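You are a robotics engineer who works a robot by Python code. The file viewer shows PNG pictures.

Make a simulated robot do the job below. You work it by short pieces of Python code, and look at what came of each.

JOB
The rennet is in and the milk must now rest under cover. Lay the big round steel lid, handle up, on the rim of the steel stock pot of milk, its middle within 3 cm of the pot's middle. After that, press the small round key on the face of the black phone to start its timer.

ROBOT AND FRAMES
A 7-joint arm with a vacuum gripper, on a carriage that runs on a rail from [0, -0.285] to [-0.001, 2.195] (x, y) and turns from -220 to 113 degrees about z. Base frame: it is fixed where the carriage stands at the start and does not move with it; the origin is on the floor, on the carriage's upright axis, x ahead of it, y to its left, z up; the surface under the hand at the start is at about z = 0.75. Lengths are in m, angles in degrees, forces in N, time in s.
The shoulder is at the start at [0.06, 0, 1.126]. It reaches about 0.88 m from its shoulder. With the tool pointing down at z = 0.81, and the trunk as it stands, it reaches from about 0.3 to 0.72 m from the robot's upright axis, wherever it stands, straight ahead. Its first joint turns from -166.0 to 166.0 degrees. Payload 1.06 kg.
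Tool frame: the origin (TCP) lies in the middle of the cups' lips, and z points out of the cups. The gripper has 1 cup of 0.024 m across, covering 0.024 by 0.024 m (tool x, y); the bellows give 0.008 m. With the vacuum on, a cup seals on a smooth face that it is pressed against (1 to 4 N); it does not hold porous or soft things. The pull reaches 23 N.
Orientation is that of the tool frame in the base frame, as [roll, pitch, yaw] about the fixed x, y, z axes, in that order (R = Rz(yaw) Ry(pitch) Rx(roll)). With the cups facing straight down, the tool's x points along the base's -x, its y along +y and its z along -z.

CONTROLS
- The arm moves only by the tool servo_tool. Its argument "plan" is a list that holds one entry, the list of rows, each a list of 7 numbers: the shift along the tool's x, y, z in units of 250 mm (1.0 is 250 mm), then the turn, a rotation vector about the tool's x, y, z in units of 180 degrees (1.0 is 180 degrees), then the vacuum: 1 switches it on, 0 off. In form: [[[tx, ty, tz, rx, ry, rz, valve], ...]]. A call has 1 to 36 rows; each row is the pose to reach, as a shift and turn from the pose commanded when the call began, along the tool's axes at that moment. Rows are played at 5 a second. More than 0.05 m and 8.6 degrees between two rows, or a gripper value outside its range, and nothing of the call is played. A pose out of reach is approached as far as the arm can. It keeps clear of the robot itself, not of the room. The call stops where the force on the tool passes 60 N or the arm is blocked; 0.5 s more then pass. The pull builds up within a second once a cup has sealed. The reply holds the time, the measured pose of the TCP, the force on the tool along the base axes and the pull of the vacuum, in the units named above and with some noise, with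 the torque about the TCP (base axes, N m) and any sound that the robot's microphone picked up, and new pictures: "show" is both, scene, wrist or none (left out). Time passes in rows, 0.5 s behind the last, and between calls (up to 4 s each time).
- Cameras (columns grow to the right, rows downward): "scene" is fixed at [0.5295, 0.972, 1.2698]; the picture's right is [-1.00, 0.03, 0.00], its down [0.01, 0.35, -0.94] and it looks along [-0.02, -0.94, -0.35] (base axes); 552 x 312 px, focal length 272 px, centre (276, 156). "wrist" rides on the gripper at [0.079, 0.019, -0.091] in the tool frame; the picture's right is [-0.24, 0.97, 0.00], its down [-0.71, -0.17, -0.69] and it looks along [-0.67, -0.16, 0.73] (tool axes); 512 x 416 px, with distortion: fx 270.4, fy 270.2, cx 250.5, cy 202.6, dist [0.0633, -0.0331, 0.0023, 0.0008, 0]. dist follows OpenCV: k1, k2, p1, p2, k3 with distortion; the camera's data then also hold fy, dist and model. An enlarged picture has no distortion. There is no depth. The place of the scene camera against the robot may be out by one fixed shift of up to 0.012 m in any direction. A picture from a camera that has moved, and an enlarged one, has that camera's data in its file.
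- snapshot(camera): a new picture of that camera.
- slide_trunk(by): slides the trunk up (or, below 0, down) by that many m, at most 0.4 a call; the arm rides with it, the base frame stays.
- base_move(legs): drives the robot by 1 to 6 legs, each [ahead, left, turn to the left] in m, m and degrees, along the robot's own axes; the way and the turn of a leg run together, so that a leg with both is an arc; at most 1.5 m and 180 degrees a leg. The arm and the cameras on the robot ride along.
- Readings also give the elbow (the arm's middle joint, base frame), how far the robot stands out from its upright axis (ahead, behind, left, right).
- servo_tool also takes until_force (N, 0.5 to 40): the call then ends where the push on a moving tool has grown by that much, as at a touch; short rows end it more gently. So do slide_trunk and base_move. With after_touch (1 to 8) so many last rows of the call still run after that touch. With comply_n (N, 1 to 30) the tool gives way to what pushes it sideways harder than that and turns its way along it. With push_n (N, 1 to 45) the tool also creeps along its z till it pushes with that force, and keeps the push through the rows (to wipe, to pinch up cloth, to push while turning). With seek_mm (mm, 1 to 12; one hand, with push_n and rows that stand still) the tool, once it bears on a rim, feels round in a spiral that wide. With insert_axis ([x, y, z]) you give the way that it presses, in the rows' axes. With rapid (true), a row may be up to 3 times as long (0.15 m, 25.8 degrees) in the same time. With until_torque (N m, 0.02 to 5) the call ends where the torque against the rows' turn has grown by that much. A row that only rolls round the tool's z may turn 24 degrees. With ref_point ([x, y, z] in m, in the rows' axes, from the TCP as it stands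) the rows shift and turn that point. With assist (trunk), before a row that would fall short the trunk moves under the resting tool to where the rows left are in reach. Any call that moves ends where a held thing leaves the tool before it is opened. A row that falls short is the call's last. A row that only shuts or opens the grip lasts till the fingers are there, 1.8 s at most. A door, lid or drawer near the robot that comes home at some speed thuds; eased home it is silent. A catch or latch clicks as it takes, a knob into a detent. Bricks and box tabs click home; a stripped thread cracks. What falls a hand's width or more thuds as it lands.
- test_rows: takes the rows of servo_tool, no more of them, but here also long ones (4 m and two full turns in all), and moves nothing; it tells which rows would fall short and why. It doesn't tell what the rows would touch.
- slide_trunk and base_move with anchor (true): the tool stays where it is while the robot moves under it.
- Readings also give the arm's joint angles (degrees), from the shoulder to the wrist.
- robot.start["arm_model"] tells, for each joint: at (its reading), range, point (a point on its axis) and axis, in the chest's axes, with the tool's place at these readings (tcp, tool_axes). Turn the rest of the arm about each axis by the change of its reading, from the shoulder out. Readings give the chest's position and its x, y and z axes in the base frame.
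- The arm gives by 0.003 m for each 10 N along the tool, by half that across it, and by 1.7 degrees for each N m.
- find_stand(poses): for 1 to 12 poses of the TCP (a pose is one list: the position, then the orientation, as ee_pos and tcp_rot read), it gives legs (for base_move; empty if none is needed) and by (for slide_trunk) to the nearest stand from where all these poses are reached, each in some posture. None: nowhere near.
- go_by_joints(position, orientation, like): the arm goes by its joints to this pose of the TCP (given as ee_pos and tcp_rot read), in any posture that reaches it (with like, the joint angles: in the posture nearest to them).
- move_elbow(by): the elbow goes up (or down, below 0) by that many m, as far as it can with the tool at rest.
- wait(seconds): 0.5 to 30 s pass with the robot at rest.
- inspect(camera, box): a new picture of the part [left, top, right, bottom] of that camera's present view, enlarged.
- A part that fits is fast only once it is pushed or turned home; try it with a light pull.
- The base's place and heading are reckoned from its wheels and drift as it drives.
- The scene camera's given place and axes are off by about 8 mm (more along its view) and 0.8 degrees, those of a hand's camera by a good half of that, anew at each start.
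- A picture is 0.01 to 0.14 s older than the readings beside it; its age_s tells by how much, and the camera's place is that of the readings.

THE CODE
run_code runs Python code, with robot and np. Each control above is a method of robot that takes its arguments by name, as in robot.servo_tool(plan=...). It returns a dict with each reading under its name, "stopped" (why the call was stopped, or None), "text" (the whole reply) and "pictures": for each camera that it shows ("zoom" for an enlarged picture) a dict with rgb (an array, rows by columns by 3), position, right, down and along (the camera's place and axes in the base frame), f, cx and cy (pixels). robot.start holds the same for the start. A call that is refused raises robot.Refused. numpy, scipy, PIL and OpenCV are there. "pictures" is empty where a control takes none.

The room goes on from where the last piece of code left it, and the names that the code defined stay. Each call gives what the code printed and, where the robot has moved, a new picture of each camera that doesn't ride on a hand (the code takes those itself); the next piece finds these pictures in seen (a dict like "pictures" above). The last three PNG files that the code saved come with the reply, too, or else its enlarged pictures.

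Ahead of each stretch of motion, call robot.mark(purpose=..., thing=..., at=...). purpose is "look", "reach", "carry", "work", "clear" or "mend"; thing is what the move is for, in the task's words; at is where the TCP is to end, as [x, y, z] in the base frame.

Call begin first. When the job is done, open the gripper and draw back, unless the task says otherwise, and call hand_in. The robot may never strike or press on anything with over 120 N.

Request:
begin()

```text
The code runs in /workdir/runs/start0.
t: 0.0
ee_pos: [0.4081, 0.1191, 1.2887]
tcp_rot: [-179.9, 0.0, 180.0]
force: [0.5, 0.3, 0.2]
ft_torque: [0.04, -0.03, 0.0]
pull: 0.1
joint angles: [-16.0, -3.1, 2.7, 94.6, 0.1, 88.5, 18.7]
elbow: [0.0817, 0.0039, 1.4594]
trunk travel left (down, up): [-0.533, 0.057]
robot x, y, heading: [0.0002, -0.0008, -0.1]
stands out: [0.456, 0.223, 2.405, 0.495]
chest position: [-0.0008, 0.0003, 1.127]
chest axes: [[1.0, 0.0, 0.0], [0.0, 1.0, 0.0], [0.0, 0.0, 1.0]]
at 0 s; pictures: scene
```

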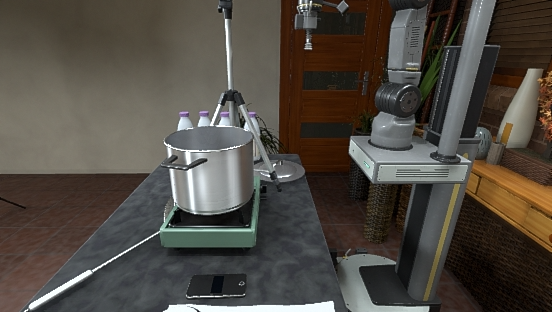

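```python
from PIL import Image
import json
print({k:(v if k not in('pictures',) else list(v.keys())) for k,v in robot.start.items()})
def save(p,name,scale=1):
    im=Image.fromarray(np.asarray(p['rgb']).astype(np.uint8))
    if scale!=1: im=im.resize((int(im.width*scale),int(im.height*scale)),Image.LANCZOS)
    im.save(name)
def meta(p): return {k:v for k,v in p.items() if k!='rgb'}
s0=robot.snapshot(camera='scene')['pictures']['scene']
w0=robot.snapshot(camera='wrist')['pictures']['wrist']
print(meta(s0));print(meta(w0))
save(s0,'s0.png',3);save(w0,'w0.png',2)
```

```text
{'stopped': None, 'text': 't: 0.0\nee_pos: [0.4081, 0.1191, 1.2887]\ntcp_rot: [-179.9, 0.0, 180.0]\nforce: [0.5, 0.3, 0.2]\nft_torque: [0.04, -0.03, 0.0]\npull: 0.1\njoint angles: [-16.0, -3.1, 2.7, 94.6, 0.1, 88.5, 18.7]\nelbow: [0.0817, 0.0039, 1.4594]\ntrunk travel left (down, up): [-0.533, 0.057]\nrobot x, y, heading: [0.0002, -0.0008, -0.1]\nstands out: [0.456, 0.223, 2.405, 0.495]\nchest position: [-0.0008, 0.0003, 1.127]\nchest axes: [[1.0, 0.0, 0.0], [0.0, 1.0, 0.0], [0.0, 0.0, 1.0]]', 't': 0.0, 'ee_pos': [0.4081, 0.1191, 1.2887], 'tcp_rot': [-179.9, 0.0, 180.0], 'force': [0.5, 0.3, 0.2], 'ft_torque': [0.04, -0.03, 0.0], 'pull': 0.1, 'joint angles': [-16.0, -3.1, 2.7, 94.6, 0.1, 88.5, 18.7], 'elbow': [0.0817, 0.0039, 1.4594], 'trunk travel left (down, up)': [-0.533, 0.057], 'robot x, y, heading': [0.0002, -0.0008, -0.1], 'stands out': [0.456, 0.223, 2.405, 0.495], 'chest position': [-0.0008, 0.0003, 1.127], 'chest axes': [[1.0, 0.0, 0.0], [0.0, 1.0, 0.0], [0.0, 0.0, 1.0]], 'pictures': ['scene', 'wrist'], 'arm_model': {'at': [-16.05, -3.11, 2.7, 94.61, 0.15, 88.5, 18.74], 'range': [[-164.0, 164.0], [-84.0, 118.0], [-147.0, 147.0], [2.0, 147.0], [-164.0, 164.0], [-115.0, 115.0], [-172.0, 172.0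]], 'point': [[0.06, 0.0, -0.1637], [0.06, 0.0, 0.0], [0.0548, -0.0015, 0.0993], [0.0777, 0.0069, 0.3329], [0.1839, 0.043, 0.3669], [0.4077, 0.1189, 0.3607], [0.4077, 0.1189, 0.2907]], 'axis': [[0.0, 0.0, -1.0], [-0.2764, 0.961, 0.0], [-0.0522, -0.015, 0.9985], [-0.3212, 0.947, -0.0026], [0.9467, 0.3211, -0.0262], [-0.3212, 0.947, 0.0], [0.0, 0.0, -1.0]], 'slides': [False, False, False, False, False, False, False], 'tcp': [0.4077, 0.1189, 0.1627], 'tool_axes': [[-1.0, 0.0001, 0.0], [0.0001, 1.0, 0.0], [0.0, 0.0, -1.0]]}}
{'position': array([0.5295, 0.972 , 1.2698]), 'right': array([-0.9997,  0.0252,  0.    ]), 'down': array([ 0.0088,  0.3475, -0.9376]), 'along': array([-0.0236, -0.9373, -0.3476]), 'f': 272.3, 'cx': 276.0, 'cy': 156.0, 'age_s': 0.033}
{'position': array([0.3296, 0.1372, 1.3803]), 'right': array([ 0.2348,  0.972 , -0.0015]), 'down': array([ 0.7084, -0.1701,  0.685 ]), 'along': array([ 0.6656, -0.1618, -0.7285]), 'f': 270.4, 'cx': 250.5, 'cy': 202.6, 'fy': 270.2, 'dist': array([ 0.0633, -0.0331,  0.0023,  0.0008,  0.    ]), 'model': 'radial', 'age_s': 0.047}
at 0 s; pictures: s0.png, w0.png
```

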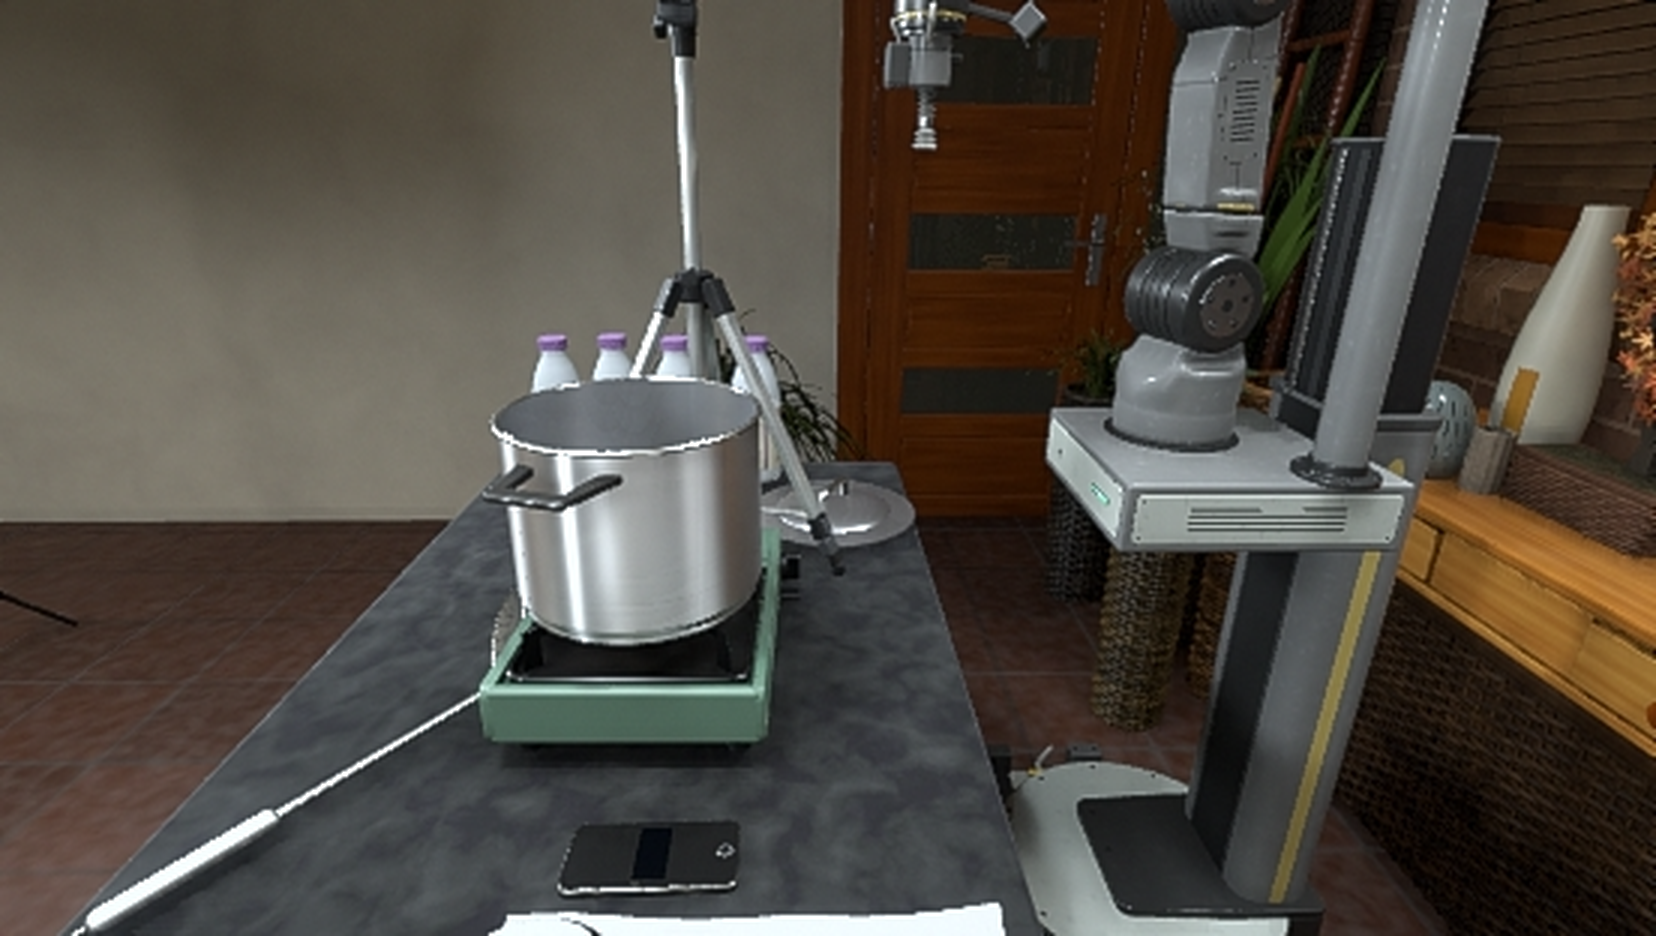

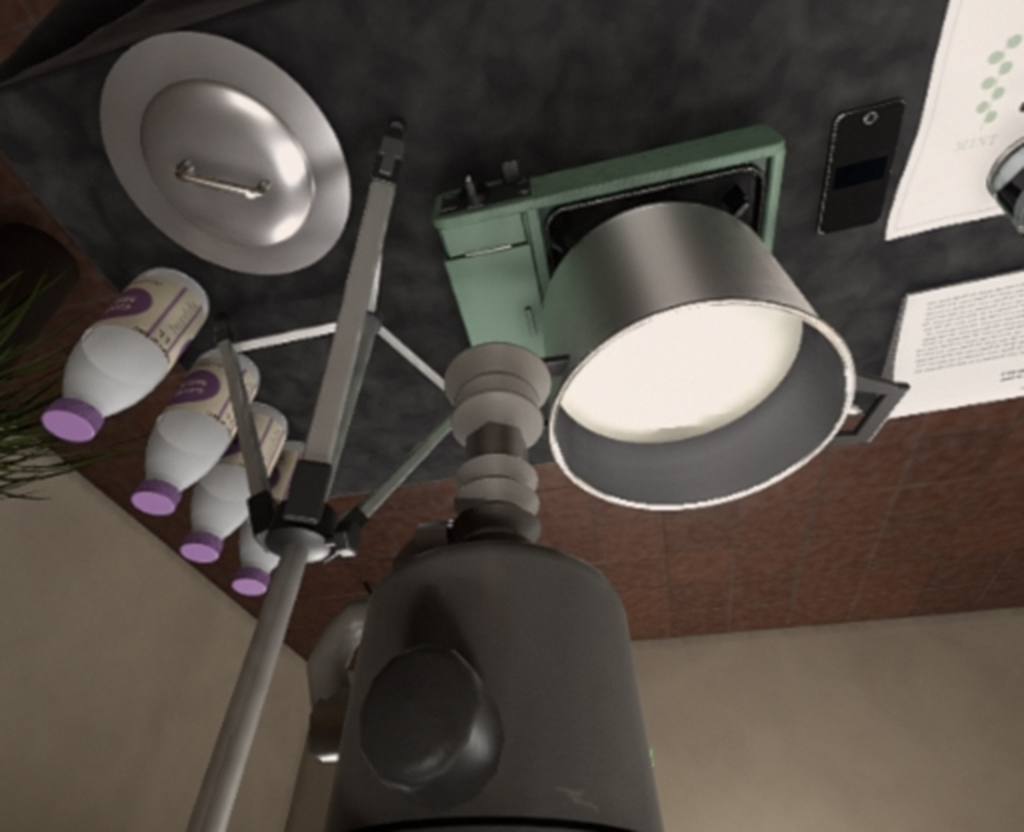

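```python
def zoom(cam,box,name=None):
    p=robot.inspect(camera=cam,box=box)['pictures']['zoom']
    if name: save(p,name)
    print(name,p['rgb'].shape,meta(p))
    return p
zl_w=zoom('wrist',[40,5,190,145],'zl_w.png')
zl_s=zoom('scene',[245,145,315,195],'zl_s.png')
zp_s=zoom('scene',[150,110,270,230],'zp_s.png')
```

```text
zl_w.png (416, 512, 3) {'position': array([0.3296, 0.1372, 1.3803]), 'right': array([ 0.2348,  0.972 , -0.0015]), 'down': array([ 0.7084, -0.1701,  0.685 ]), 'along': array([ 0.6656, -0.1618, -0.7285]), 'f': 819.5, 'cx': 657.4, 'cy': 587.6, 'age_s': 0.047}
zl_s.png (312, 552, 3) {'position': array([0.5295, 0.972 , 1.2698]), 'right': array([-0.9997,  0.0252,  0.    ]), 'down': array([ 0.0088,  0.3475, -0.9376]), 'along': array([-0.0236, -0.9373, -0.3476]), 'f': 1699.0, 'cx': 251.0, 'cy': 68.6, 'age_s': 0.033}
zp_s.png (312, 552, 3) {'position': array([0.5295, 0.972 , 1.2698]), 'right': array([-0.9997,  0.0252,  0.    ]), 'down': array([ 0.0088,  0.3475, -0.9376]), 'along': array([-0.0236, -0.9373, -0.3476]), 'f': 707.9, 'cx': 447.6, 'cy': 119.6, 'age_s': 0.033}
at 0 s; pictures: zl_w.png, zl_s.png, zp_s.png
```

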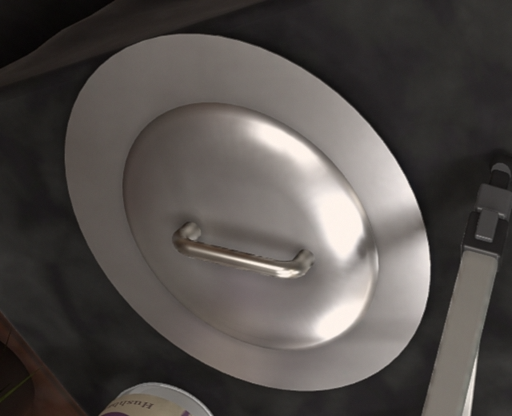

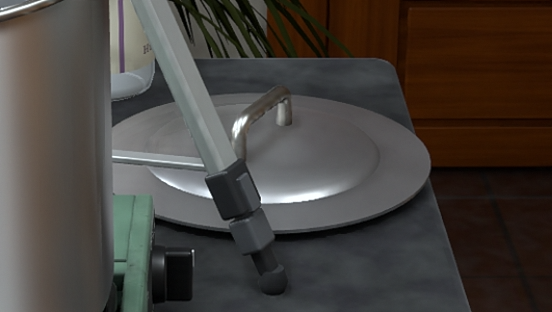

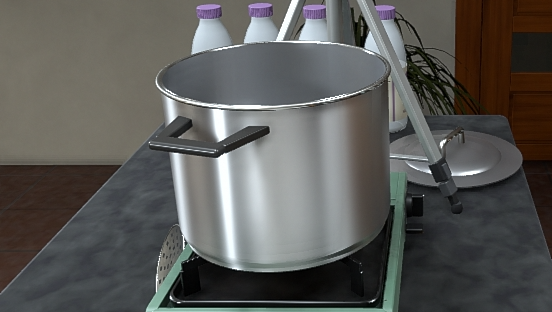

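```python
import cv2
from scipy.optimize import least_squares
from scipy.spatial.transform import Rotation as Rot
def ray(p,u,v):
    fy=p.get('fy',p['f'])
    if 'dist' in p and p['dist'] is not None:
        K=np.array([[p['f'],0,p['cx']],[0,fy,p['cy']],[0,0,1]])
        x,y=cv2.undistortPoints(np.array([[[u,v]]],float),K,np.array(p['dist'],float))[0,0]
    else:
        x=(u-p['cx'])/p['f'];y=(v-p['cy'])/fy
    d=np.array(p['right'])*x+np.array(p['down'])*y+np.array(p['along'])
    return np.array(p['position']),d/np.linalg.norm(d)
def onz(p,u,v,z):
    o,d=ray(p,u,v);return o+d*(z-o[2])/d[2]
def proj(p,X):
    X=np.atleast_2d(X)-np.array(p['position'])
    c=np.stack([X@np.array(p['right']),X@np.array(p['down']),X@np.array(p['along'])],1)
    fy=p.get('fy',p['f'])
    K=np.array([[p['f'],0,p['cx']],[0,fy,p['cy']],[0,0,1]])
    dist=np.array(p['dist'],float) if p.get('dist') is not None else np.zeros(5)
    return cv2.projectPoints(c,np.zeros(3),np.zeros(3),K,dist)[0][:,0]
def tri(*obs):
    A=np.zeros((3,3));b=np.zeros(3);R=[]
    for p,u,v in obs:
        o,d=ray(p,u,v);M=np.eye(3)-np.outer(d,d);A+=M;b+=M@o;R.append((o,M))
    X=np.linalg.solve(A,b)
    return X,[float(np.linalg.norm(M@(X-o))) for o,M in R]
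np.set_printoptions(precision=4,suppress=True)
zp_w=zoom('wrist',[262,135,442,265],'zp_w.png')
zr_s=zoom('scene',[158,118,260,160],'zr_s.png')
zph_s=zoom('scene',[180,266,255,304],'zph_s.png')
zph_w=zoom('wrist',[395,42,470,122],'zph_w.png')
save(zp_w,'zp_w.png',2);save(zph_s,'zph_s.png',2);save(zph_w,'zph_w.png',2)
```

```text
zp_w.png (416, 512, 3) {'position': array([0.3296, 0.1372, 1.3803]), 'right': array([ 0.2348,  0.972 , -0.0015]), 'down': array([ 0.7084, -0.1701,  0.685 ]), 'along': array([ 0.6656, -0.1618, -0.7285]), 'f': 788.7, 'cx': -33.4, 'cy': 215.7, 'age_s': 0.047}
zr_s.png (312, 552, 3) {'position': array([0.5295, 0.972 , 1.2698]), 'right': array([-0.9997,  0.0252,  0.    ]), 'down': array([ 0.0088,  0.3475, -0.9376]), 'along': array([-0.0236, -0.9373, -0.3476]), 'f': 1473.5, 'cx': 638.6, 'cy': 248.0, 'age_s': 0.033}
zph_s.png (312, 552, 3) {'position': array([0.5295, 0.972 , 1.2698]), 'right': array([-0.9997,  0.0252,  0.    ]), 'down': array([ 0.0088,  0.3475, -0.9376]), 'along': array([-0.0236, -0.9373, -0.3476]), 'f': 2003.9, 'cx': 706.6, 'cy': -793.4, 'age_s': 0.033}
zph_w.png (416, 512, 3) {'position': array([0.3296, 0.1372, 1.3803]), 'right': array([ 0.2348,  0.972 , -0.0015]), 'down': array([ 0.7084, -0.1701,  0.685 ]), 'along': array([ 0.6656, -0.1618, -0.7285]), 'f': 1435.8, 'cx': -684.6, 'cy': 834.9, 'age_s': 0.047}
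at 0 s; pictures: zp_w.png, zph_s.png, zph_w.png
```

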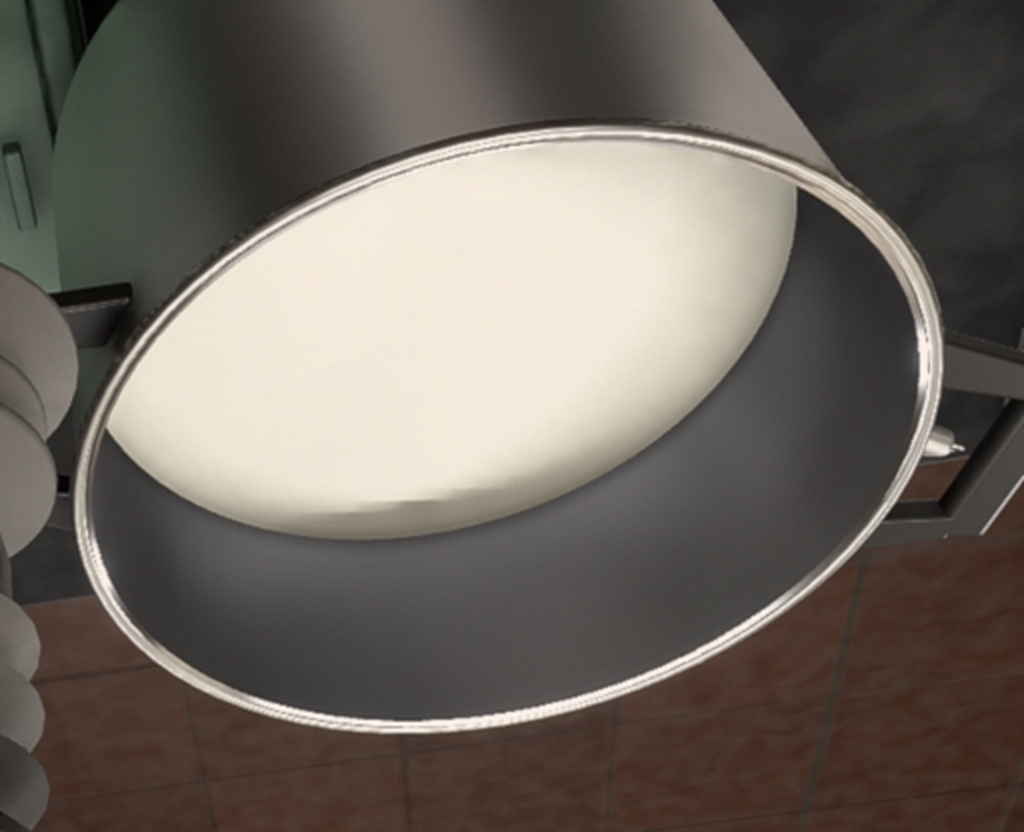

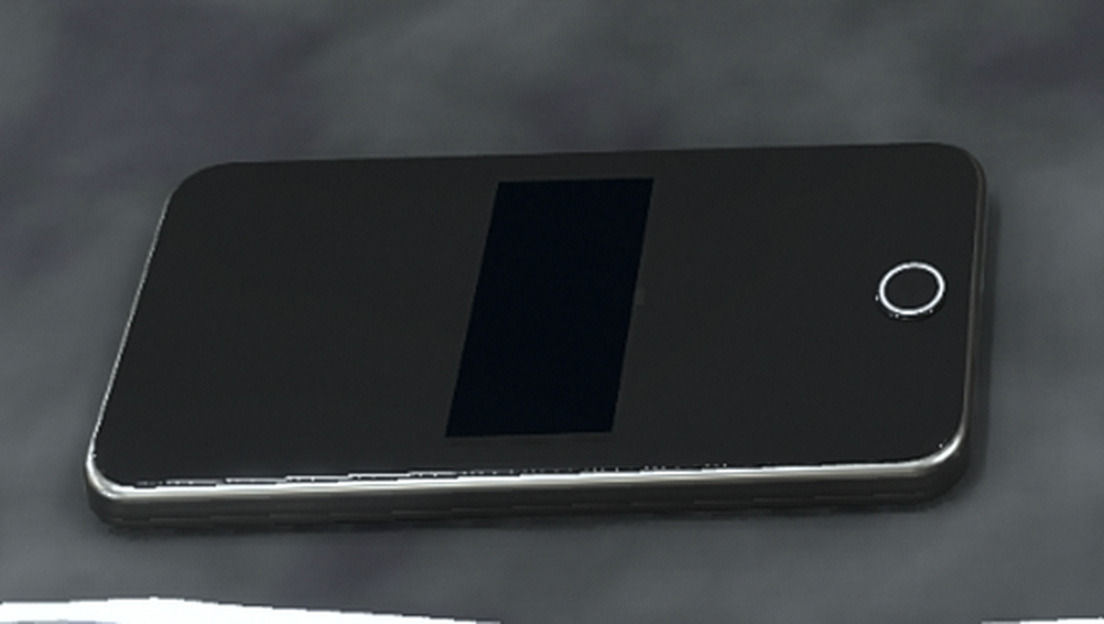

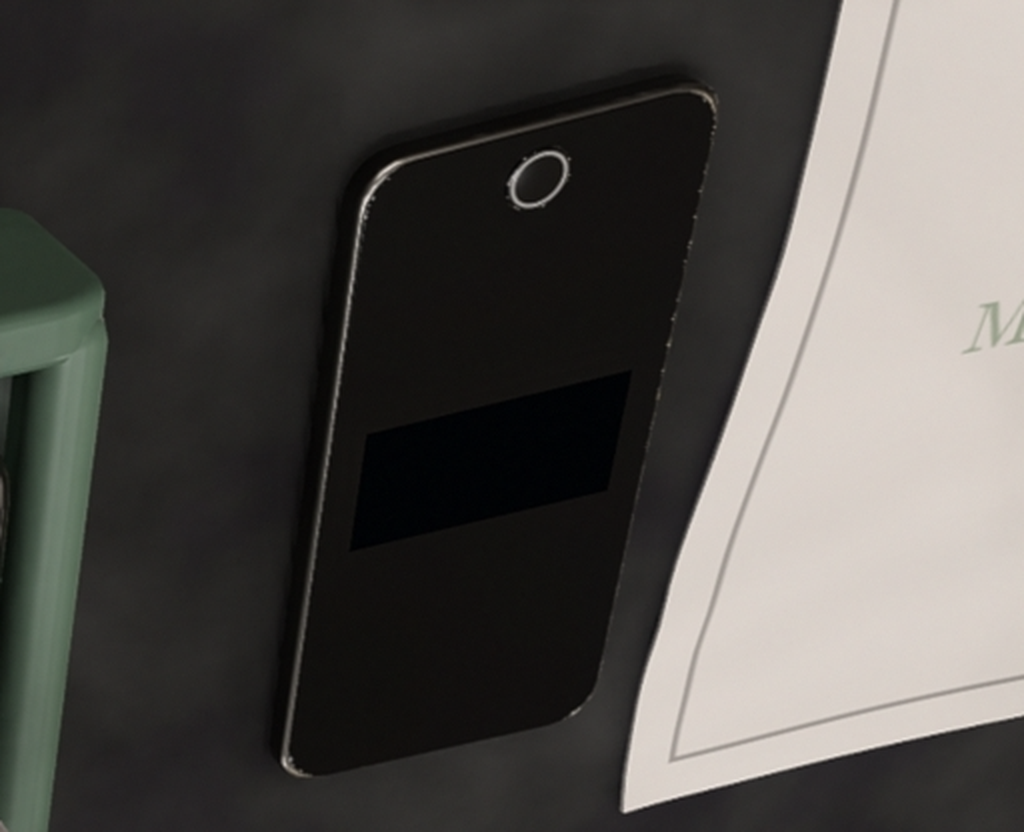

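```python
print('key',tri((zph_s,912/2,288/2),(zph_w,539/2,179/2)))
for a,b in [((653,179),(367,434)),((612,431),(631,371)),((446,437),(608,490)),((499,183),(351,550))]:
    print('scr',tri((zph_s,a[0]/2,a[1]/2),(zph_w,b[0]/2,b[1]/2)))
save(zr_s,'zr_s.png',2);save(zl_w,'zl_w.png',2);save(zl_s,'zl_s.png',2)
```

```text
key (array([0.5946, 0.4661, 0.7567]), [0.003889033260371036, 0.003889033260371249])
scr (array([0.6403, 0.4414, 0.7562]), [0.003952297522357157, 0.00395229752235704])
scr (array([0.6391, 0.4929, 0.7562]), [0.003643780714228429, 0.003643780714228353])
scr (array([0.6646, 0.4938, 0.7564]), [0.003692789690252208, 0.003692789690252395])
scr (array([0.6659, 0.4421, 0.7565]), [0.004000257872167538, 0.004000257872167381])
at 0 s; pictures: zr_s.png, zl_w.png, zl_s.png
```

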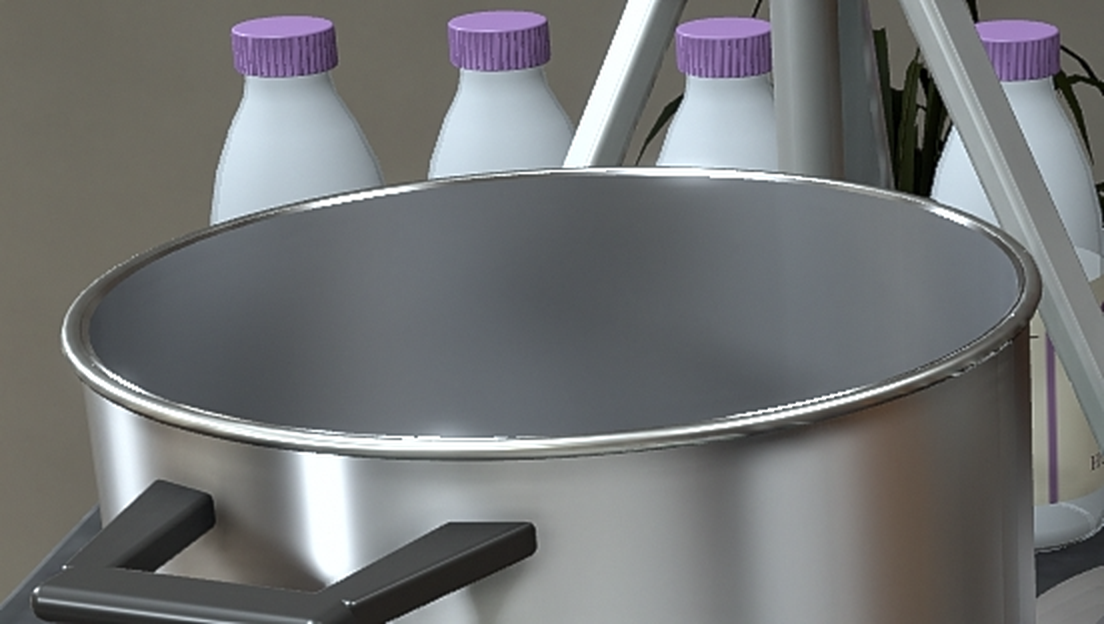

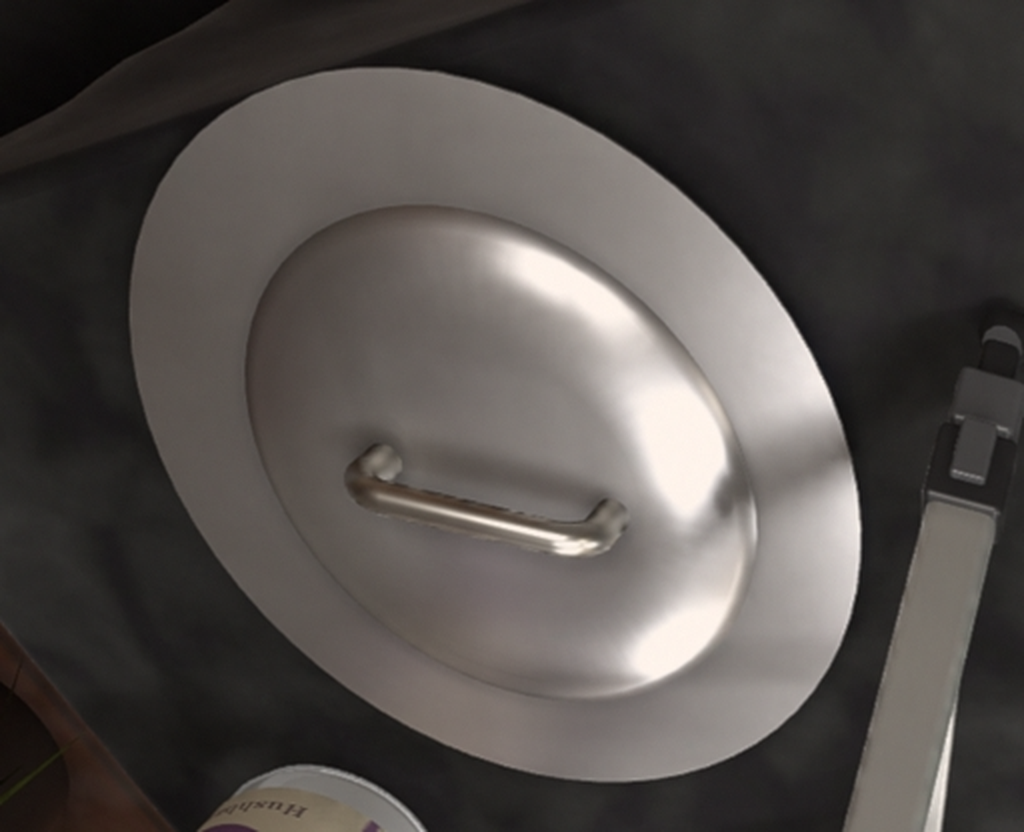

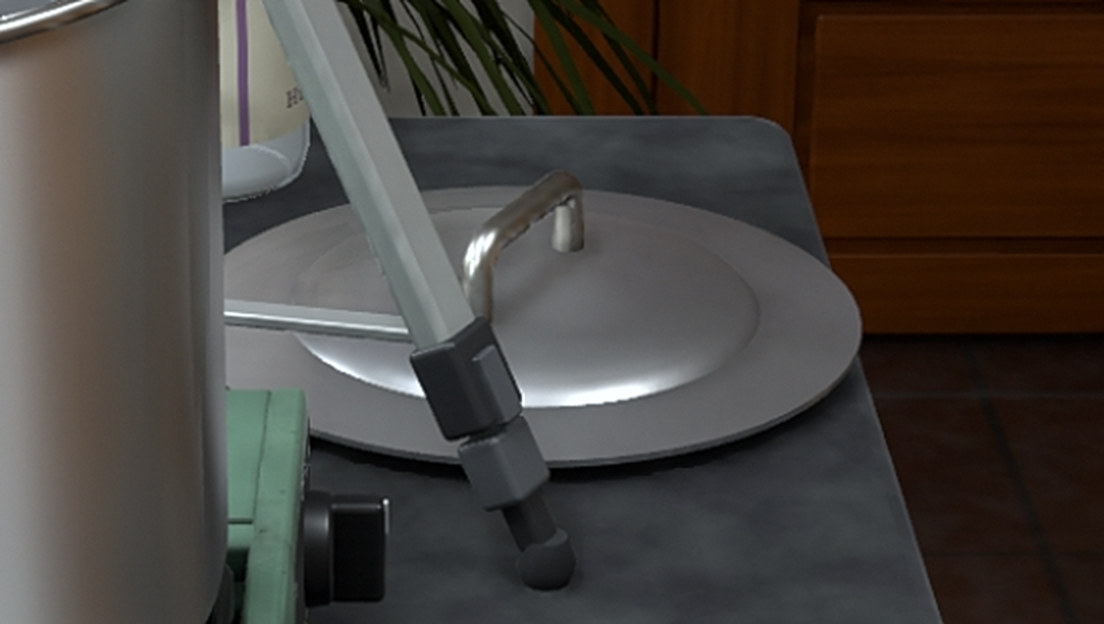

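```python
def fitcirc(P):
    P=np.array(P)[:,:2]
    A=np.c_[2*P,np.ones(len(P))];s=np.linalg.lstsq(A,(P**2).sum(1),rcond=None)[0]
    r=np.sqrt(s[2]+s[0]**2+s[1]**2);return s[:2],r,np.std(np.linalg.norm(P-s[:2],axis=1))
lid_w=np.array([(380,67),(250,95),(175,160),(135,260),(131,350),(160,455),(230,570),(330,675),(450,748),(600,782),(720,765),(810,700),(858,580),(850,470),(800,350),(700,210),(600,132),(500,87)])/2
lid_s=np.array([(862,328),(840,275),(780,235),(700,208),(620,193),(480,186),(330,207),(250,238),(330,436),(420,455),(600,461),(700,445),(790,412),(845,368)])/2
dome_w=np.array([(420,205),(330,224),(265,290),(246,380),(270,480),(340,585),(440,660),(580,699),(680,675),(740,600),(757,520),(725,410),(640,300),(530,230)])/2
dome_s=np.array([(760,312),(740,268),(690,235),(720,365),(640,397),(540,407),(400,394),(320,360)])/2
pot_w=np.array([(600,127),(480,138),(330,190),(200,283),(115,385),(82,490),(100,585),(170,665),(280,712),(420,727),(580,703),(720,645),(850,550),(918,445),(932,350),(900,250),(820,180),(720,141)])/2
pot_s=np.array([(75,335),(110,277),(200,233),(330,198),(480,177),(640,172),(800,181),(930,204),(1010,245),(1031,290),(1000,338),(900,385),(750,422),(600,442),(450,447),(300,436),(170,410),(100,375)])/2
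for nm,a,b,pa,pb,zs in [('lid',lid_w,lid_s,zl_w,zl_s,[.75,.76,.77,.78]),('dome',dome_w,dome_s,zl_w,zl_s,[.75,.76,.77,.78]),('pot',pot_w,pot_s,zp_w,zr_s,[1.0,1.02,1.04,1.05,1.06,1.08])]:
    for z in zs:
        print(nm,z,fitcirc([onz(pa,*q,z) for q in a]),fitcirc([onz(pb,*q,z) for q in b]))
print('handle far foot',tri((zl_w,383/2,463/2),(zl_s,568/2,246/2)))
print('handle far top',tri((zl_w,365/2,487/2),(zl_s,563/2,185/2)))
print('handle near top',tri((zl_w,595/2,540/2),(zl_s,481/2,252/2)))
print('tripod foot',tri((zl_w,1003/2,330/2),(zl_s,546/2,565/2)))
print('hub',tri((w0,300/2,540/2),(s0,692/3,272/3)))
print('caps')
for a,b in [((70,425),(757,340)),((155,500),(674,339)),((200,552),(612,336)),((250,585),(552,339))]:
    print(tri((w0,a[0]/2,a[1]/2),(s0,b[0]/3,b[1]/3)))
print('TCP in scene',proj(s0,robot.start['ee_pos'])*3)
zt_s=zoom('scene',[270,0,360,60],'zt_s.png');save(zt_s,'zt_s.png',2)
ztr_s=zoom('scene',[170,0,300,130],'ztr_s.png');save(ztr_s,'ztr_s.png',2)
ztr_w=zoom('wrist',[80,50,280,300],'ztr_w.png');save(ztr_w,'ztr_w.png',2)
```

```text
lid 0.75 (array([ 0.4833, -0.2125]), np.float64(0.1292102827425414), np.float64(0.000911417432021946)) (array([ 0.4928, -0.236 ]), np.float64(0.13338656564913765), np.float64(0.00132340494939071))
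lid 0.76 (array([ 0.4808, -0.2069]), np.float64(0.12716030205489162), np.float64(0.0008969573743982436)) (array([ 0.4935, -0.2127]), np.float64(0.1308204524200284), np.float64(0.0012979450619456877))
lid 0.77 (array([ 0.4784, -0.2014]), np.float64(0.12511032136724198), np.float64(0.0008824973167745429)) (array([ 0.4942, -0.1895]), np.float64(0.1282543391909183), np.float64(0.001272485174500711))
lid 0.78 (array([ 0.4759, -0.1958]), np.float64(0.12306034067959308), np.float64(0.0008680372591508306)) (array([ 0.4949, -0.1663]), np.float64(0.1256882259618087), np.float64(0.0012470252870557129))
dome 0.75 (array([ 0.4831, -0.2136]), np.float64(0.090523566717124), np.float64(0.00040000941529447107)) (array([ 0.4913, -0.2446]), np.float64(0.09545243808975466), np.float64(0.0019599064979854202))
dome 0.76 (array([ 0.4806, -0.208 ]), np.float64(0.08908736860960445), np.float64(0.000393663081559824)) (array([ 0.4921, -0.2212]), np.float64(0.09361610799953198), np.float64(0.0019222014864813054))
dome 0.77 (array([ 0.4782, -0.2024]), np.float64(0.08765117050208128), np.float64(0.0003873167478251952)) (array([ 0.4928, -0.1977]), np.float64(0.09177977790930951), np.float64(0.0018844964749771436))
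dome 0.78 (array([ 0.4758, -0.1969]), np.float64(0.08621497239455883), np.float64(0.00038097041409054246)) (array([ 0.4935, -0.1743]), np.float64(0.08994344781908892), np.float64(0.0018467914634730067))
pot 1.0 (array([0.7441, 0.2317]), np.float64(0.13955209676942926), np.float64(0.0008930267233906159)) (array([0.7378, 0.0435]), np.float64(0.15428874650941732), np.float64(0.0037887670397702246))
pot 1.02 (array([0.7223, 0.2268]), np.float64(0.13221304356041325), np.float64(0.0008460623939985337)) (array([0.7223, 0.1123]), np.float64(0.14285147842124668), np.float64(0.0035079095868591537))
pot 1.04 (array([0.7005, 0.2218]), np.float64(0.1248739903513979), np.float64(0.0007990980646064487)) (array([0.7069, 0.1812]), np.float64(0.1314142103330755), np.float64(0.0032270521339481137))
pot 1.05 (array([0.6896, 0.2193]), np.float64(0.12120446374688834), np.float64(0.0007756158999104062)) (array([0.6992, 0.2156]), np.float64(0.12569557628899092), np.float64(0.0030866234074925624))
pot 1.06 (array([0.6787, 0.2168]), np.float64(0.11753493714238278), np.float64(0.0007521337352143389)) (array([0.6915, 0.25  ]), np.float64(0.11997694224490928), np.float64(0.0029461946810370393))
pot 1.08 (array([0.6569, 0.2118]), np.float64(0.11019588393336673), np.float64(0.0007051694058222649)) (array([0.676 , 0.3188]), np.float64(0.10853967415673488), np.float64(0.00266533722812596))
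handle far foot (array([ 0.4682, -0.2453,  0.7712]), [0.005374533574094444, 0.005374533574094449])
handle far top (array([ 0.4694, -0.2402,  0.798 ]), [0.006632110598169041, 0.006632110598169248])
handle near top (array([ 0.5034, -0.1703,  0.7996]), [0.005349032971049226, 0.005349032971049456])
tripod foot (array([ 0.4843, -0.0145,  0.7532]), [0.006383546077708318, 0.006383546077708388])
hub (array([ 0.6746, -0.1164,  1.1335]), [0.007442775573103218, 0.0074427755731031895])
caps
(array([ 0.6105, -0.3698,  0.9965]), [0.003479437285214328, 0.003479437285214313])
(array([ 0.7457, -0.3776,  0.9938]), [0.007783913282014931, 0.0077839132820146815])
(array([ 0.851 , -0.389 ,  0.9971]), [0.007164188691190364, 0.0071641886911903395])
(array([ 0.9469, -0.3762,  0.9948]), [0.007361690321120471, 0.007361690321120737])
TCP in scene [[930.529  144.4387]]
zt_s.png (312, 552, 3) {'position': array([0.5295, 0.972 , 1.2698]), 'right': array([-0.9997,  0.0252,  0.    ]), 'down': array([ 0.0088,  0.3475, -0.9376]), 'along': array([-0.0236, -0.9373, -0.3476]), 'f': 1415.8, 'cx': 73.2, 'cy': 811.2, 'age_s': 0.033}
ztr_s.png (312, 552, 3) {'position': array([0.5295, 0.972 , 1.2698]), 'right': array([-0.9997,  0.0252,  0.    ]), 'down': array([ 0.0088,  0.3475, -0.9376]), 'along': array([-0.0236, -0.9373, -0.3476]), 'f': 653.5, 'cx': 374.4, 'cy': 374.4, 'age_s': 0.033}
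ztr_w.png (416, 512, 3) {'position': array([0.3296, 0.1372, 1.3803]), 'right': array([ 0.2348,  0.972 , -0.0015]), 'down': array([ 0.7084, -0.1701,  0.685 ]), 'along': array([ 0.6656, -0.1618, -0.7285]), 'f': 455.3, 'cx': 372.1, 'cy': 253.6, 'age_s': 0.047}
at 0 s; pictures: zt_s.png, ztr_s.png, ztr_w.png
```

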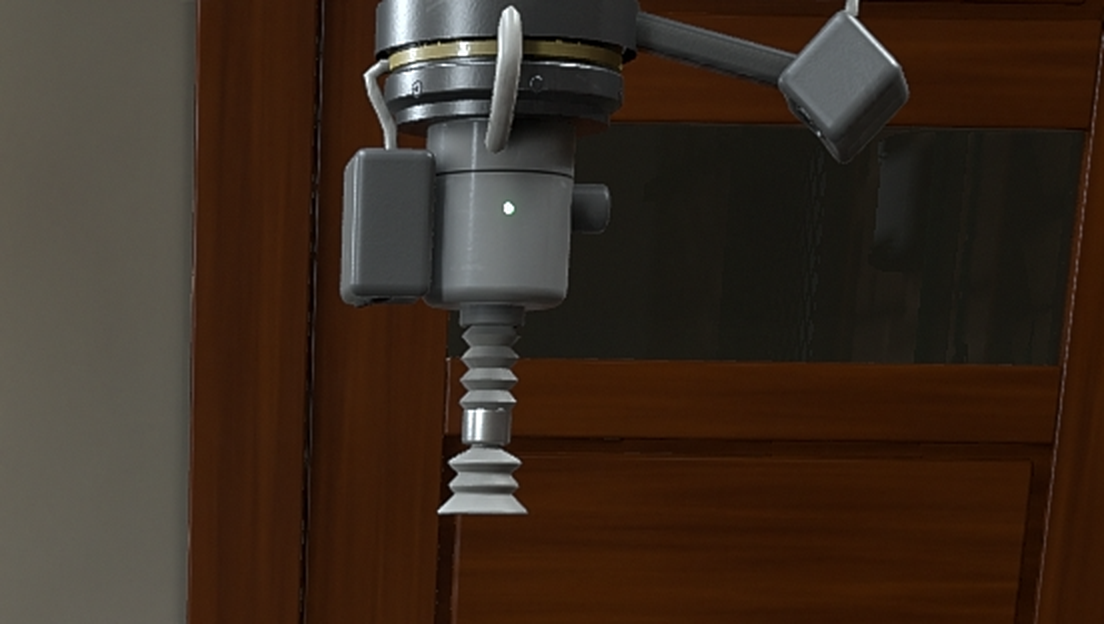

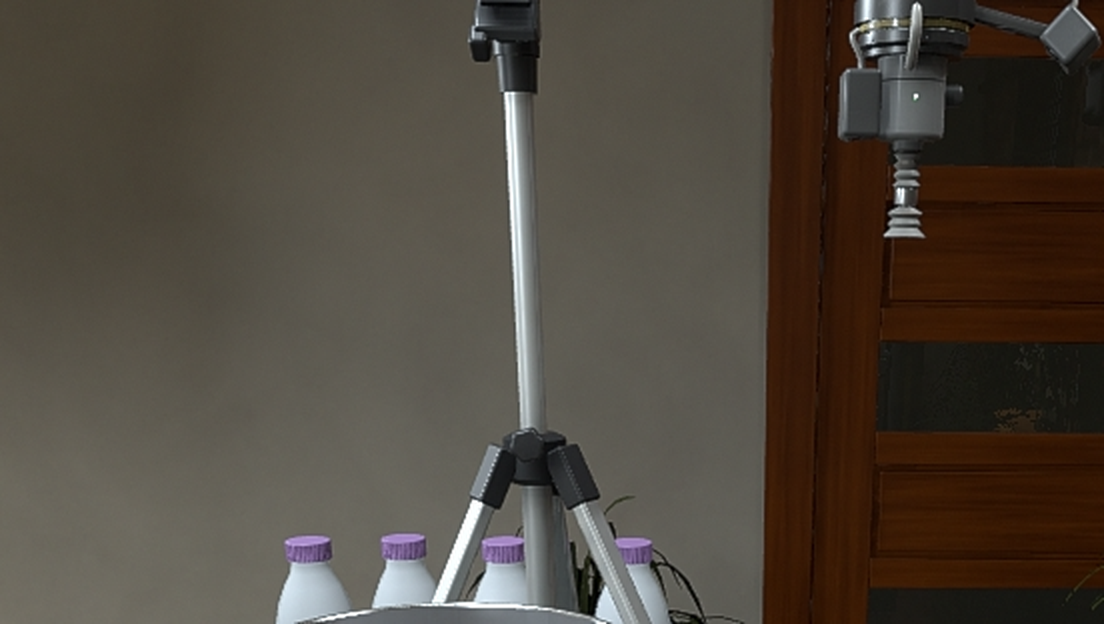

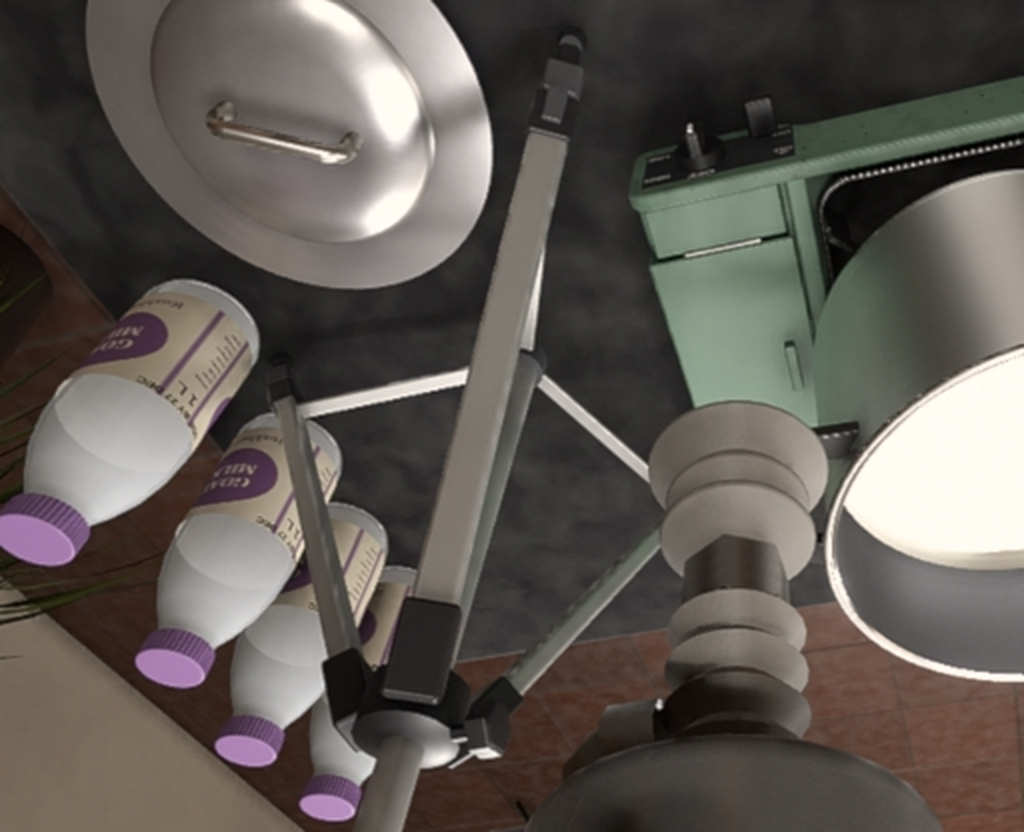

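```python
zc_w=zoom('wrist',[205,160,295,240],'zc_w.png');save(zc_w,'zc_w.png',2)
T0=np.array(robot.start['ee_pos']);R0=Rot.from_euler('xyz',robot.start['tcp_rot'],degrees=True).as_matrix()
th=np.linspace(0,2*np.pi,72,endpoint=False)
lip=T0+(R0@np.c_[0.012*np.cos(th),0.012*np.sin(th),0*th].T).T
def overlay(p,sets,name,sc=2):
    im=cv2.resize(np.asarray(p['rgb']).astype(np.uint8),None,fx=sc,fy=sc,interpolation=cv2.INTER_CUBIC)
    cols=[(255,0,0),(0,255,0),(0,128,255),(255,255,0),(255,0,255)]
    for i,S in enumerate(sets):
        for q in proj(p,S):
            if abs(q).max()<5000: cv2.circle(im,(int(round(q[0]*sc)),int(round(q[1]*sc))),1,cols[i%5],-1)
    Image.fromarray(im).save(name)
overlay(zc_w,[lip,T0],'zc_w.png')
print('TCP in zt_s',proj(zt_s,T0)*2, proj(zt_s,lip)[:,0].min()*2,proj(zt_s,lip)[:,0].max()*2)
D=[180,0,180]
poses=[[0.463,-0.197,0.77]+D,[0.41,-0.19,1.11]+D,[0.673,0.228,1.12]+D,[0.673,0.228,1.06]+D,[0.595,0.466,0.75]+D,[0.595,0.466,1.0]+D]
print(robot.find_stand(poses=poses))
```

```text
zc_w.png (416, 512, 3) {'position': array([0.3296, 0.1372, 1.3803]), 'right': array([ 0.2348,  0.972 , -0.0015]), 'down': array([ 0.7084, -0.1701,  0.685 ]), 'along': array([ 0.6656, -0.1618, -0.7285]), 'f': 1406.8, 'cx': 258.5, 'cy': 221.8, 'age_s': 0.047}
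TCP in zt_s [[501.7936 500.8474]] 458.89862126668993 544.8594023923445
{'stopped': None, 'text': 'legs: [[-0.0001, 0.1505, 0.0]]\nby: 0.0', 'legs': [[-0.0001, 0.1505, 0.0]], 'by': 0.0, 'pictures': {}}
at 0 s; pictures: scene, zc_w.png
```

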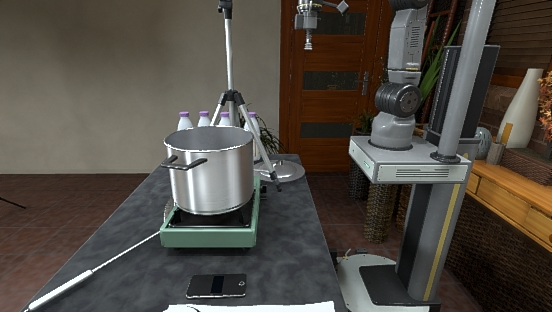

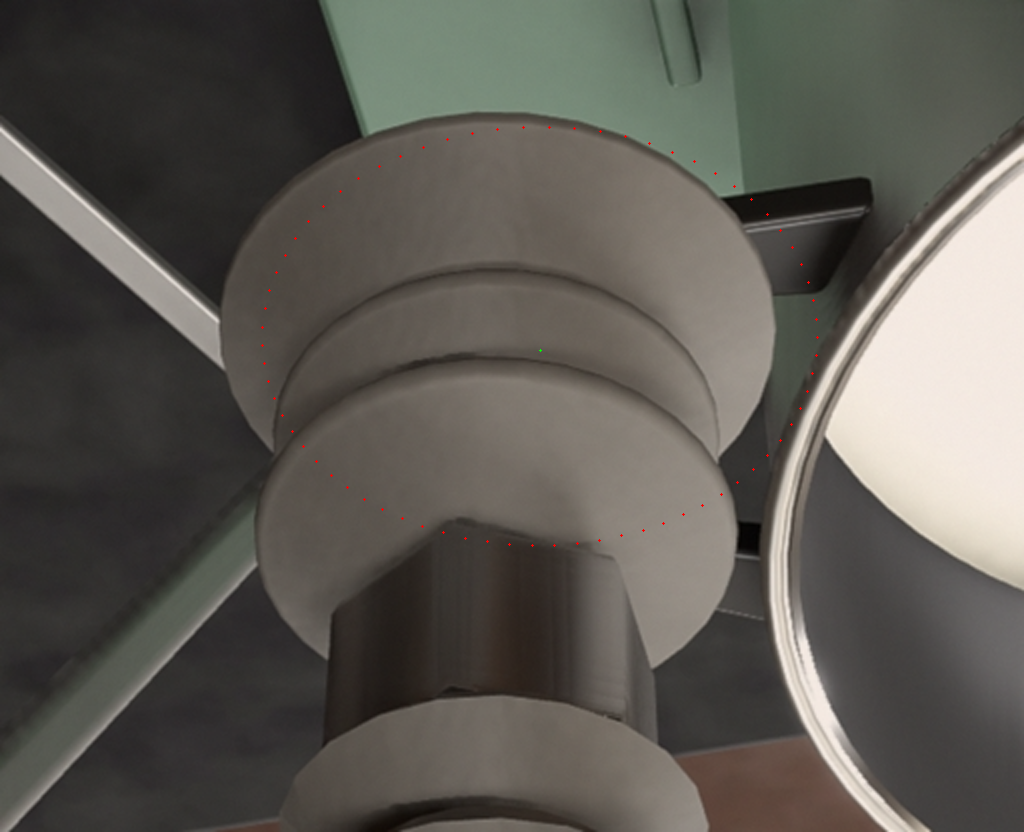

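```python
def corr(p,c):
    # c: 3 shift + 3 rotvec, both in the camera's own axes
    A=np.c_[p['right'],p['down'],p['along']]
    U,_,Vt=np.linalg.svd(A);A=U@Vt
    B=A@Rot.from_rotvec(c[3:6]).as_matrix()
    q=dict(p);q['position']=np.array(p['position'])+A@c[:3];q['right'],q['down'],q['along']=B.T
    return q
def isscene(p): return abs(p['position'][1]-0.972)<1e-3 and abs(p['position'][0]-0.5295)<1e-3
PTS={
 'key':[(zph_s,456,144),(zph_w,269.5,89.5)],
 's1':[(zph_s,653/2,179/2),(zph_w,367/2,434/2)],
 's2':[(zph_s,612/2,431/2),(zph_w,631/2,371/2)],
 's3':[(zph_s,446/2,437/2),(zph_w,608/2,490/2)],
 's4':[(zph_s,499/2,183/2),(zph_w,351/2,550/2)],
 'hfoot':[(zl_w,383/2,463/2),(zl_s,568/2,246/2)],
 'tfoot':[(zl_w,1003/2,325/2),(zl_s,546/2,565/2)],
 'cap1':[(ztr_w,37/2,538/2),(zr_s,1012/2,31/2)],
 'cap2':[(ztr_w,171/2,668/2),(zr_s,727/2,28/2)],
 'cap3':[(ztr_w,246/2,750/2),(zr_s,498/2,22/2)],
 'cap4':[(ztr_w,328/2,806/2),(zr_s,283/2,27/2)],
}
KNOWN=[(zc_w,498/2,336/2,T0,3.0),(zt_s,482.5/2,514/2,T0,1.5)]
CIRC={'lid':([(zl_w,lid_w),(zl_s,lid_s)],[0.48,-0.207,0.76,0.128]),
      'pot':([(zp_w,pot_w),(zr_s,pot_s)],[0.69,0.22,1.05,0.122])}
def bundle(verbose=True):
    pn=list(PTS);cn=list(CIRC)
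    x0=np.r_[np.zeros(12),np.concatenate([tri(*PTS[k])[0] for k in pn]),np.concatenate([CIRC[k][1] for k in cn])]
    tt=np.linspace(0,2*np.pi,361)
    def res(x):
        cs,cw=x[:6],x[6:12];C=lambda p:corr(p,cs if isscene(p) else cw)
        r=[cs[:3]/np.array([.006,.006,.009]),cs[3:]/np.radians(.55),cw[:3]/.003,cw[3:]/np.radians(.3)]
        for i,k in enumerate(pn):
            X=x[12+3*i:15+3*i]
            for p,u,v in PTS[k]: r.append((proj(C(p),X)[0]-[u,v])/max(1.0,p['f']*0.0012))
        for p,u,v,X,s in KNOWN: r.append((proj(C(p),X)[0]-[u,v])/s)
        q=proj(C(zc_w),lip)[:,0];r.append([(q.max()-q.min()-277.5)/2.5])
        o=12+3*len(pn)
        for i,k in enumerate(cn):
            c=x[o+4*i:o+4*i+4]
            P=np.c_[c[0]+c[3]*np.cos(tt),c[1]+c[3]*np.sin(tt),c[2]+0*tt]
            for p,uv in CIRC[k][0]:
                Q=proj(C(p),P);M=(Q[1:]+Q[:-1])/2;Tn=Q[1:]-Q[:-1];N=np.c_[Tn[:,1],-Tn[:,0]];N/=np.linalg.norm(N,axis=1)[:,None]
                j=np.argmin(((uv[:,None]-M[None])**2).sum(2),1)
                r.append(((uv-M[j])*N[j]).sum(1)/max(1.5,p['f']*0.002))
        return np.concatenate([np.ravel(a) for a in r])
    s=least_squares(res,x0,x_scale=0.01,diff_step=None)
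    x=s.x;sd=np.sqrt(np.diag(np.linalg.inv(s.jac.T@s.jac)))
    out={'cs':x[:6],'cw':x[6:12]}
    if verbose: print('cost',s.cost,len(s.fun),'cs',x[:3],np.degrees(x[3:6]),'cw',x[6:9],np.degrees(x[9:12]))
    for i,k in enumerate(pn):
        out[k]=x[12+3*i:15+3*i]
        if verbose: print(k,out[k],sd[12+3*i:15+3*i])
    o=12+3*len(pn)
    for i,k in enumerate(cn):
        out[k]=x[o+4*i:o+4*i+4]
        if verbose: print(k,out[k],sd[o+4*i:o+4*i+4])
    return out
B=bundle()
C=lambda p:corr(p,B['cs'] if isscene(p) else B['cw'])
print('far top',tri((C(zl_w),365/2,487/2),(C(zl_s),563/2,185/2)))
print('near top',tri((C(zl_w),595/2,540/2),(C(zl_s),481/2,252/2)))
print('feet',onz(C(zl_w),383/2,463/2,B['hfoot'][2]),onz(C(zl_w),612/2,515/2,B['hfoot'][2]))
print('hub',tri((C(ztr_w),405/2,742/2),(C(ztr_s),533/2,433/2)))
```

```text
cost 19.57292133992919 129 cs [ 0.0022 -0.0098  0.0033] [-0.4507  0.5284 -0.6892] cw [ 0.0018  0.0011 -0.001 ] [ 0.187   0.0102 -0.0524]
key [0.5861 0.4652 0.7632] [0.0027 0.0033 0.0049]
s1 [0.6313 0.4407 0.7624] [0.0029 0.0032 0.0049]
s2 [0.6303 0.4917 0.7624] [0.003  0.0035 0.0049]
s3 [0.6557 0.4924 0.7624] [0.0032 0.0036 0.0049]
s4 [0.6567 0.4414 0.7625] [0.0031 0.0032 0.0049]
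hfoot [ 0.4604 -0.2384  0.7765] [0.0023 0.0042 0.0055]
tfoot [ 0.4743 -0.0094  0.759 ] [0.002  0.0022 0.0051]
cap1 [ 0.6041 -0.3607  0.9991] [0.0032 0.0056 0.0038]
cap2 [ 0.7336 -0.3664  0.9984] [0.0041 0.0057 0.0038]
cap3 [ 0.8393 -0.3797  0.9972] [0.005  0.0059 0.0039]
cap4 [ 0.9321 -0.3648  0.9968] [0.0056 0.0059 0.0039]
lid [ 0.4785 -0.2031  0.7642  0.1265] [0.0023 0.0037 0.0052 0.0012]
pot [0.687  0.2209 1.0522 0.1204] [0.0026 0.0016 0.0024 0.001 ]
far top (array([ 0.4612, -0.2334,  0.8029]), [0.0004739685979826307, 0.000473968597982577])
near top (array([ 0.4949, -0.1639,  0.8048]), [0.0005496183162066932, 0.0005496183162066109])
feet [ 0.4607 -0.2386  0.7765] [ 0.4967 -0.168   0.7765]
hub (array([ 0.666 , -0.1113,  1.1386]), [0.0014764192564228568, 0.001476419256422734])
at 0 s; pictures: none, as the robot has not moved
```

```python
robot.mark(purpose='reach',thing='big round steel lid',at=[0.460,-0.194,0.777])
r=robot.base_move(legs=[[0,0.18,0]],anchor=True)
print(r['text']);last=r
w1=robot.snapshot(camera='wrist')['pictures']['wrist']
def circ(c,n=90):
    t=np.linspace(0,2*np.pi,n,endpoint=False);return np.c_[c[0]+c[3]*np.cos(t),c[1]+c[3]*np.sin(t),c[2]+0*t]
overlay(C(w1),[circ(B['lid']),circ(B['pot']),B['key']],'w1.png')
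zph_w1=zoom('wrist',[395,42,470,122]);overlay(C(zph_w1),[np.array([B[k] for k in ['key','s1','s2','s3','s4']])],'a.png')
zl_w1=zoom('wrist',[40,5,190,145]);overlay(C(zl_w1),[circ(B['lid']),B['hfoot']],'b.png')
```

```text
t: 4.1
ee_pos: [0.4083, 0.1191, 1.2887]
tcp_rot: [-179.9, 0.0, 180.0]
force: [0.1, 0.5, 0.3]
ft_torque: [-0.02, 0.01, -0.02]
pull: 0.0
joint angles: [-3.8, -5.7, -12.5, 97.2, -1.2, 88.4, -8.6]
elbow: [0.0606, 0.1726, 1.4596]
trunk travel left (down, up): [-0.533, 0.057]
robot x, y, heading: [0.0012, 0.1792, -0.1]
stands out: [0.451, 0.223, 2.226, 0.674]
chest position: [0.0011, 0.1797, 1.1269]
chest axes: [[1.0, 0.0, -0.0001], [0.0, 1.0, -0.0004], [0.0001, 0.0004, 1.0]]
None (416, 512, 3) {'position': array([0.3298, 0.1372, 1.3803]), 'right': array([ 0.2351,  0.972 , -0.0018]), 'down': array([ 0.7085, -0.1701,  0.6849]), 'along': array([ 0.6654, -0.1622, -0.7286]), 'f': 1435.8, 'cx': -684.6, 'cy': 834.9, 'age_s': 0.023}
None (416, 512, 3) {'position': array([0.3298, 0.1372, 1.3803]), 'right': array([ 0.2351,  0.972 , -0.0018]), 'down': array([ 0.7085, -0.1701,  0.6849]), 'along': array([ 0.6654, -0.1622, -0.7286]), 'f': 819.5, 'cx': 657.4, 'cy': 587.6, 'age_s': 0.023}
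at 4 s; pictures: scene, w1.png, a.png, b.png
```

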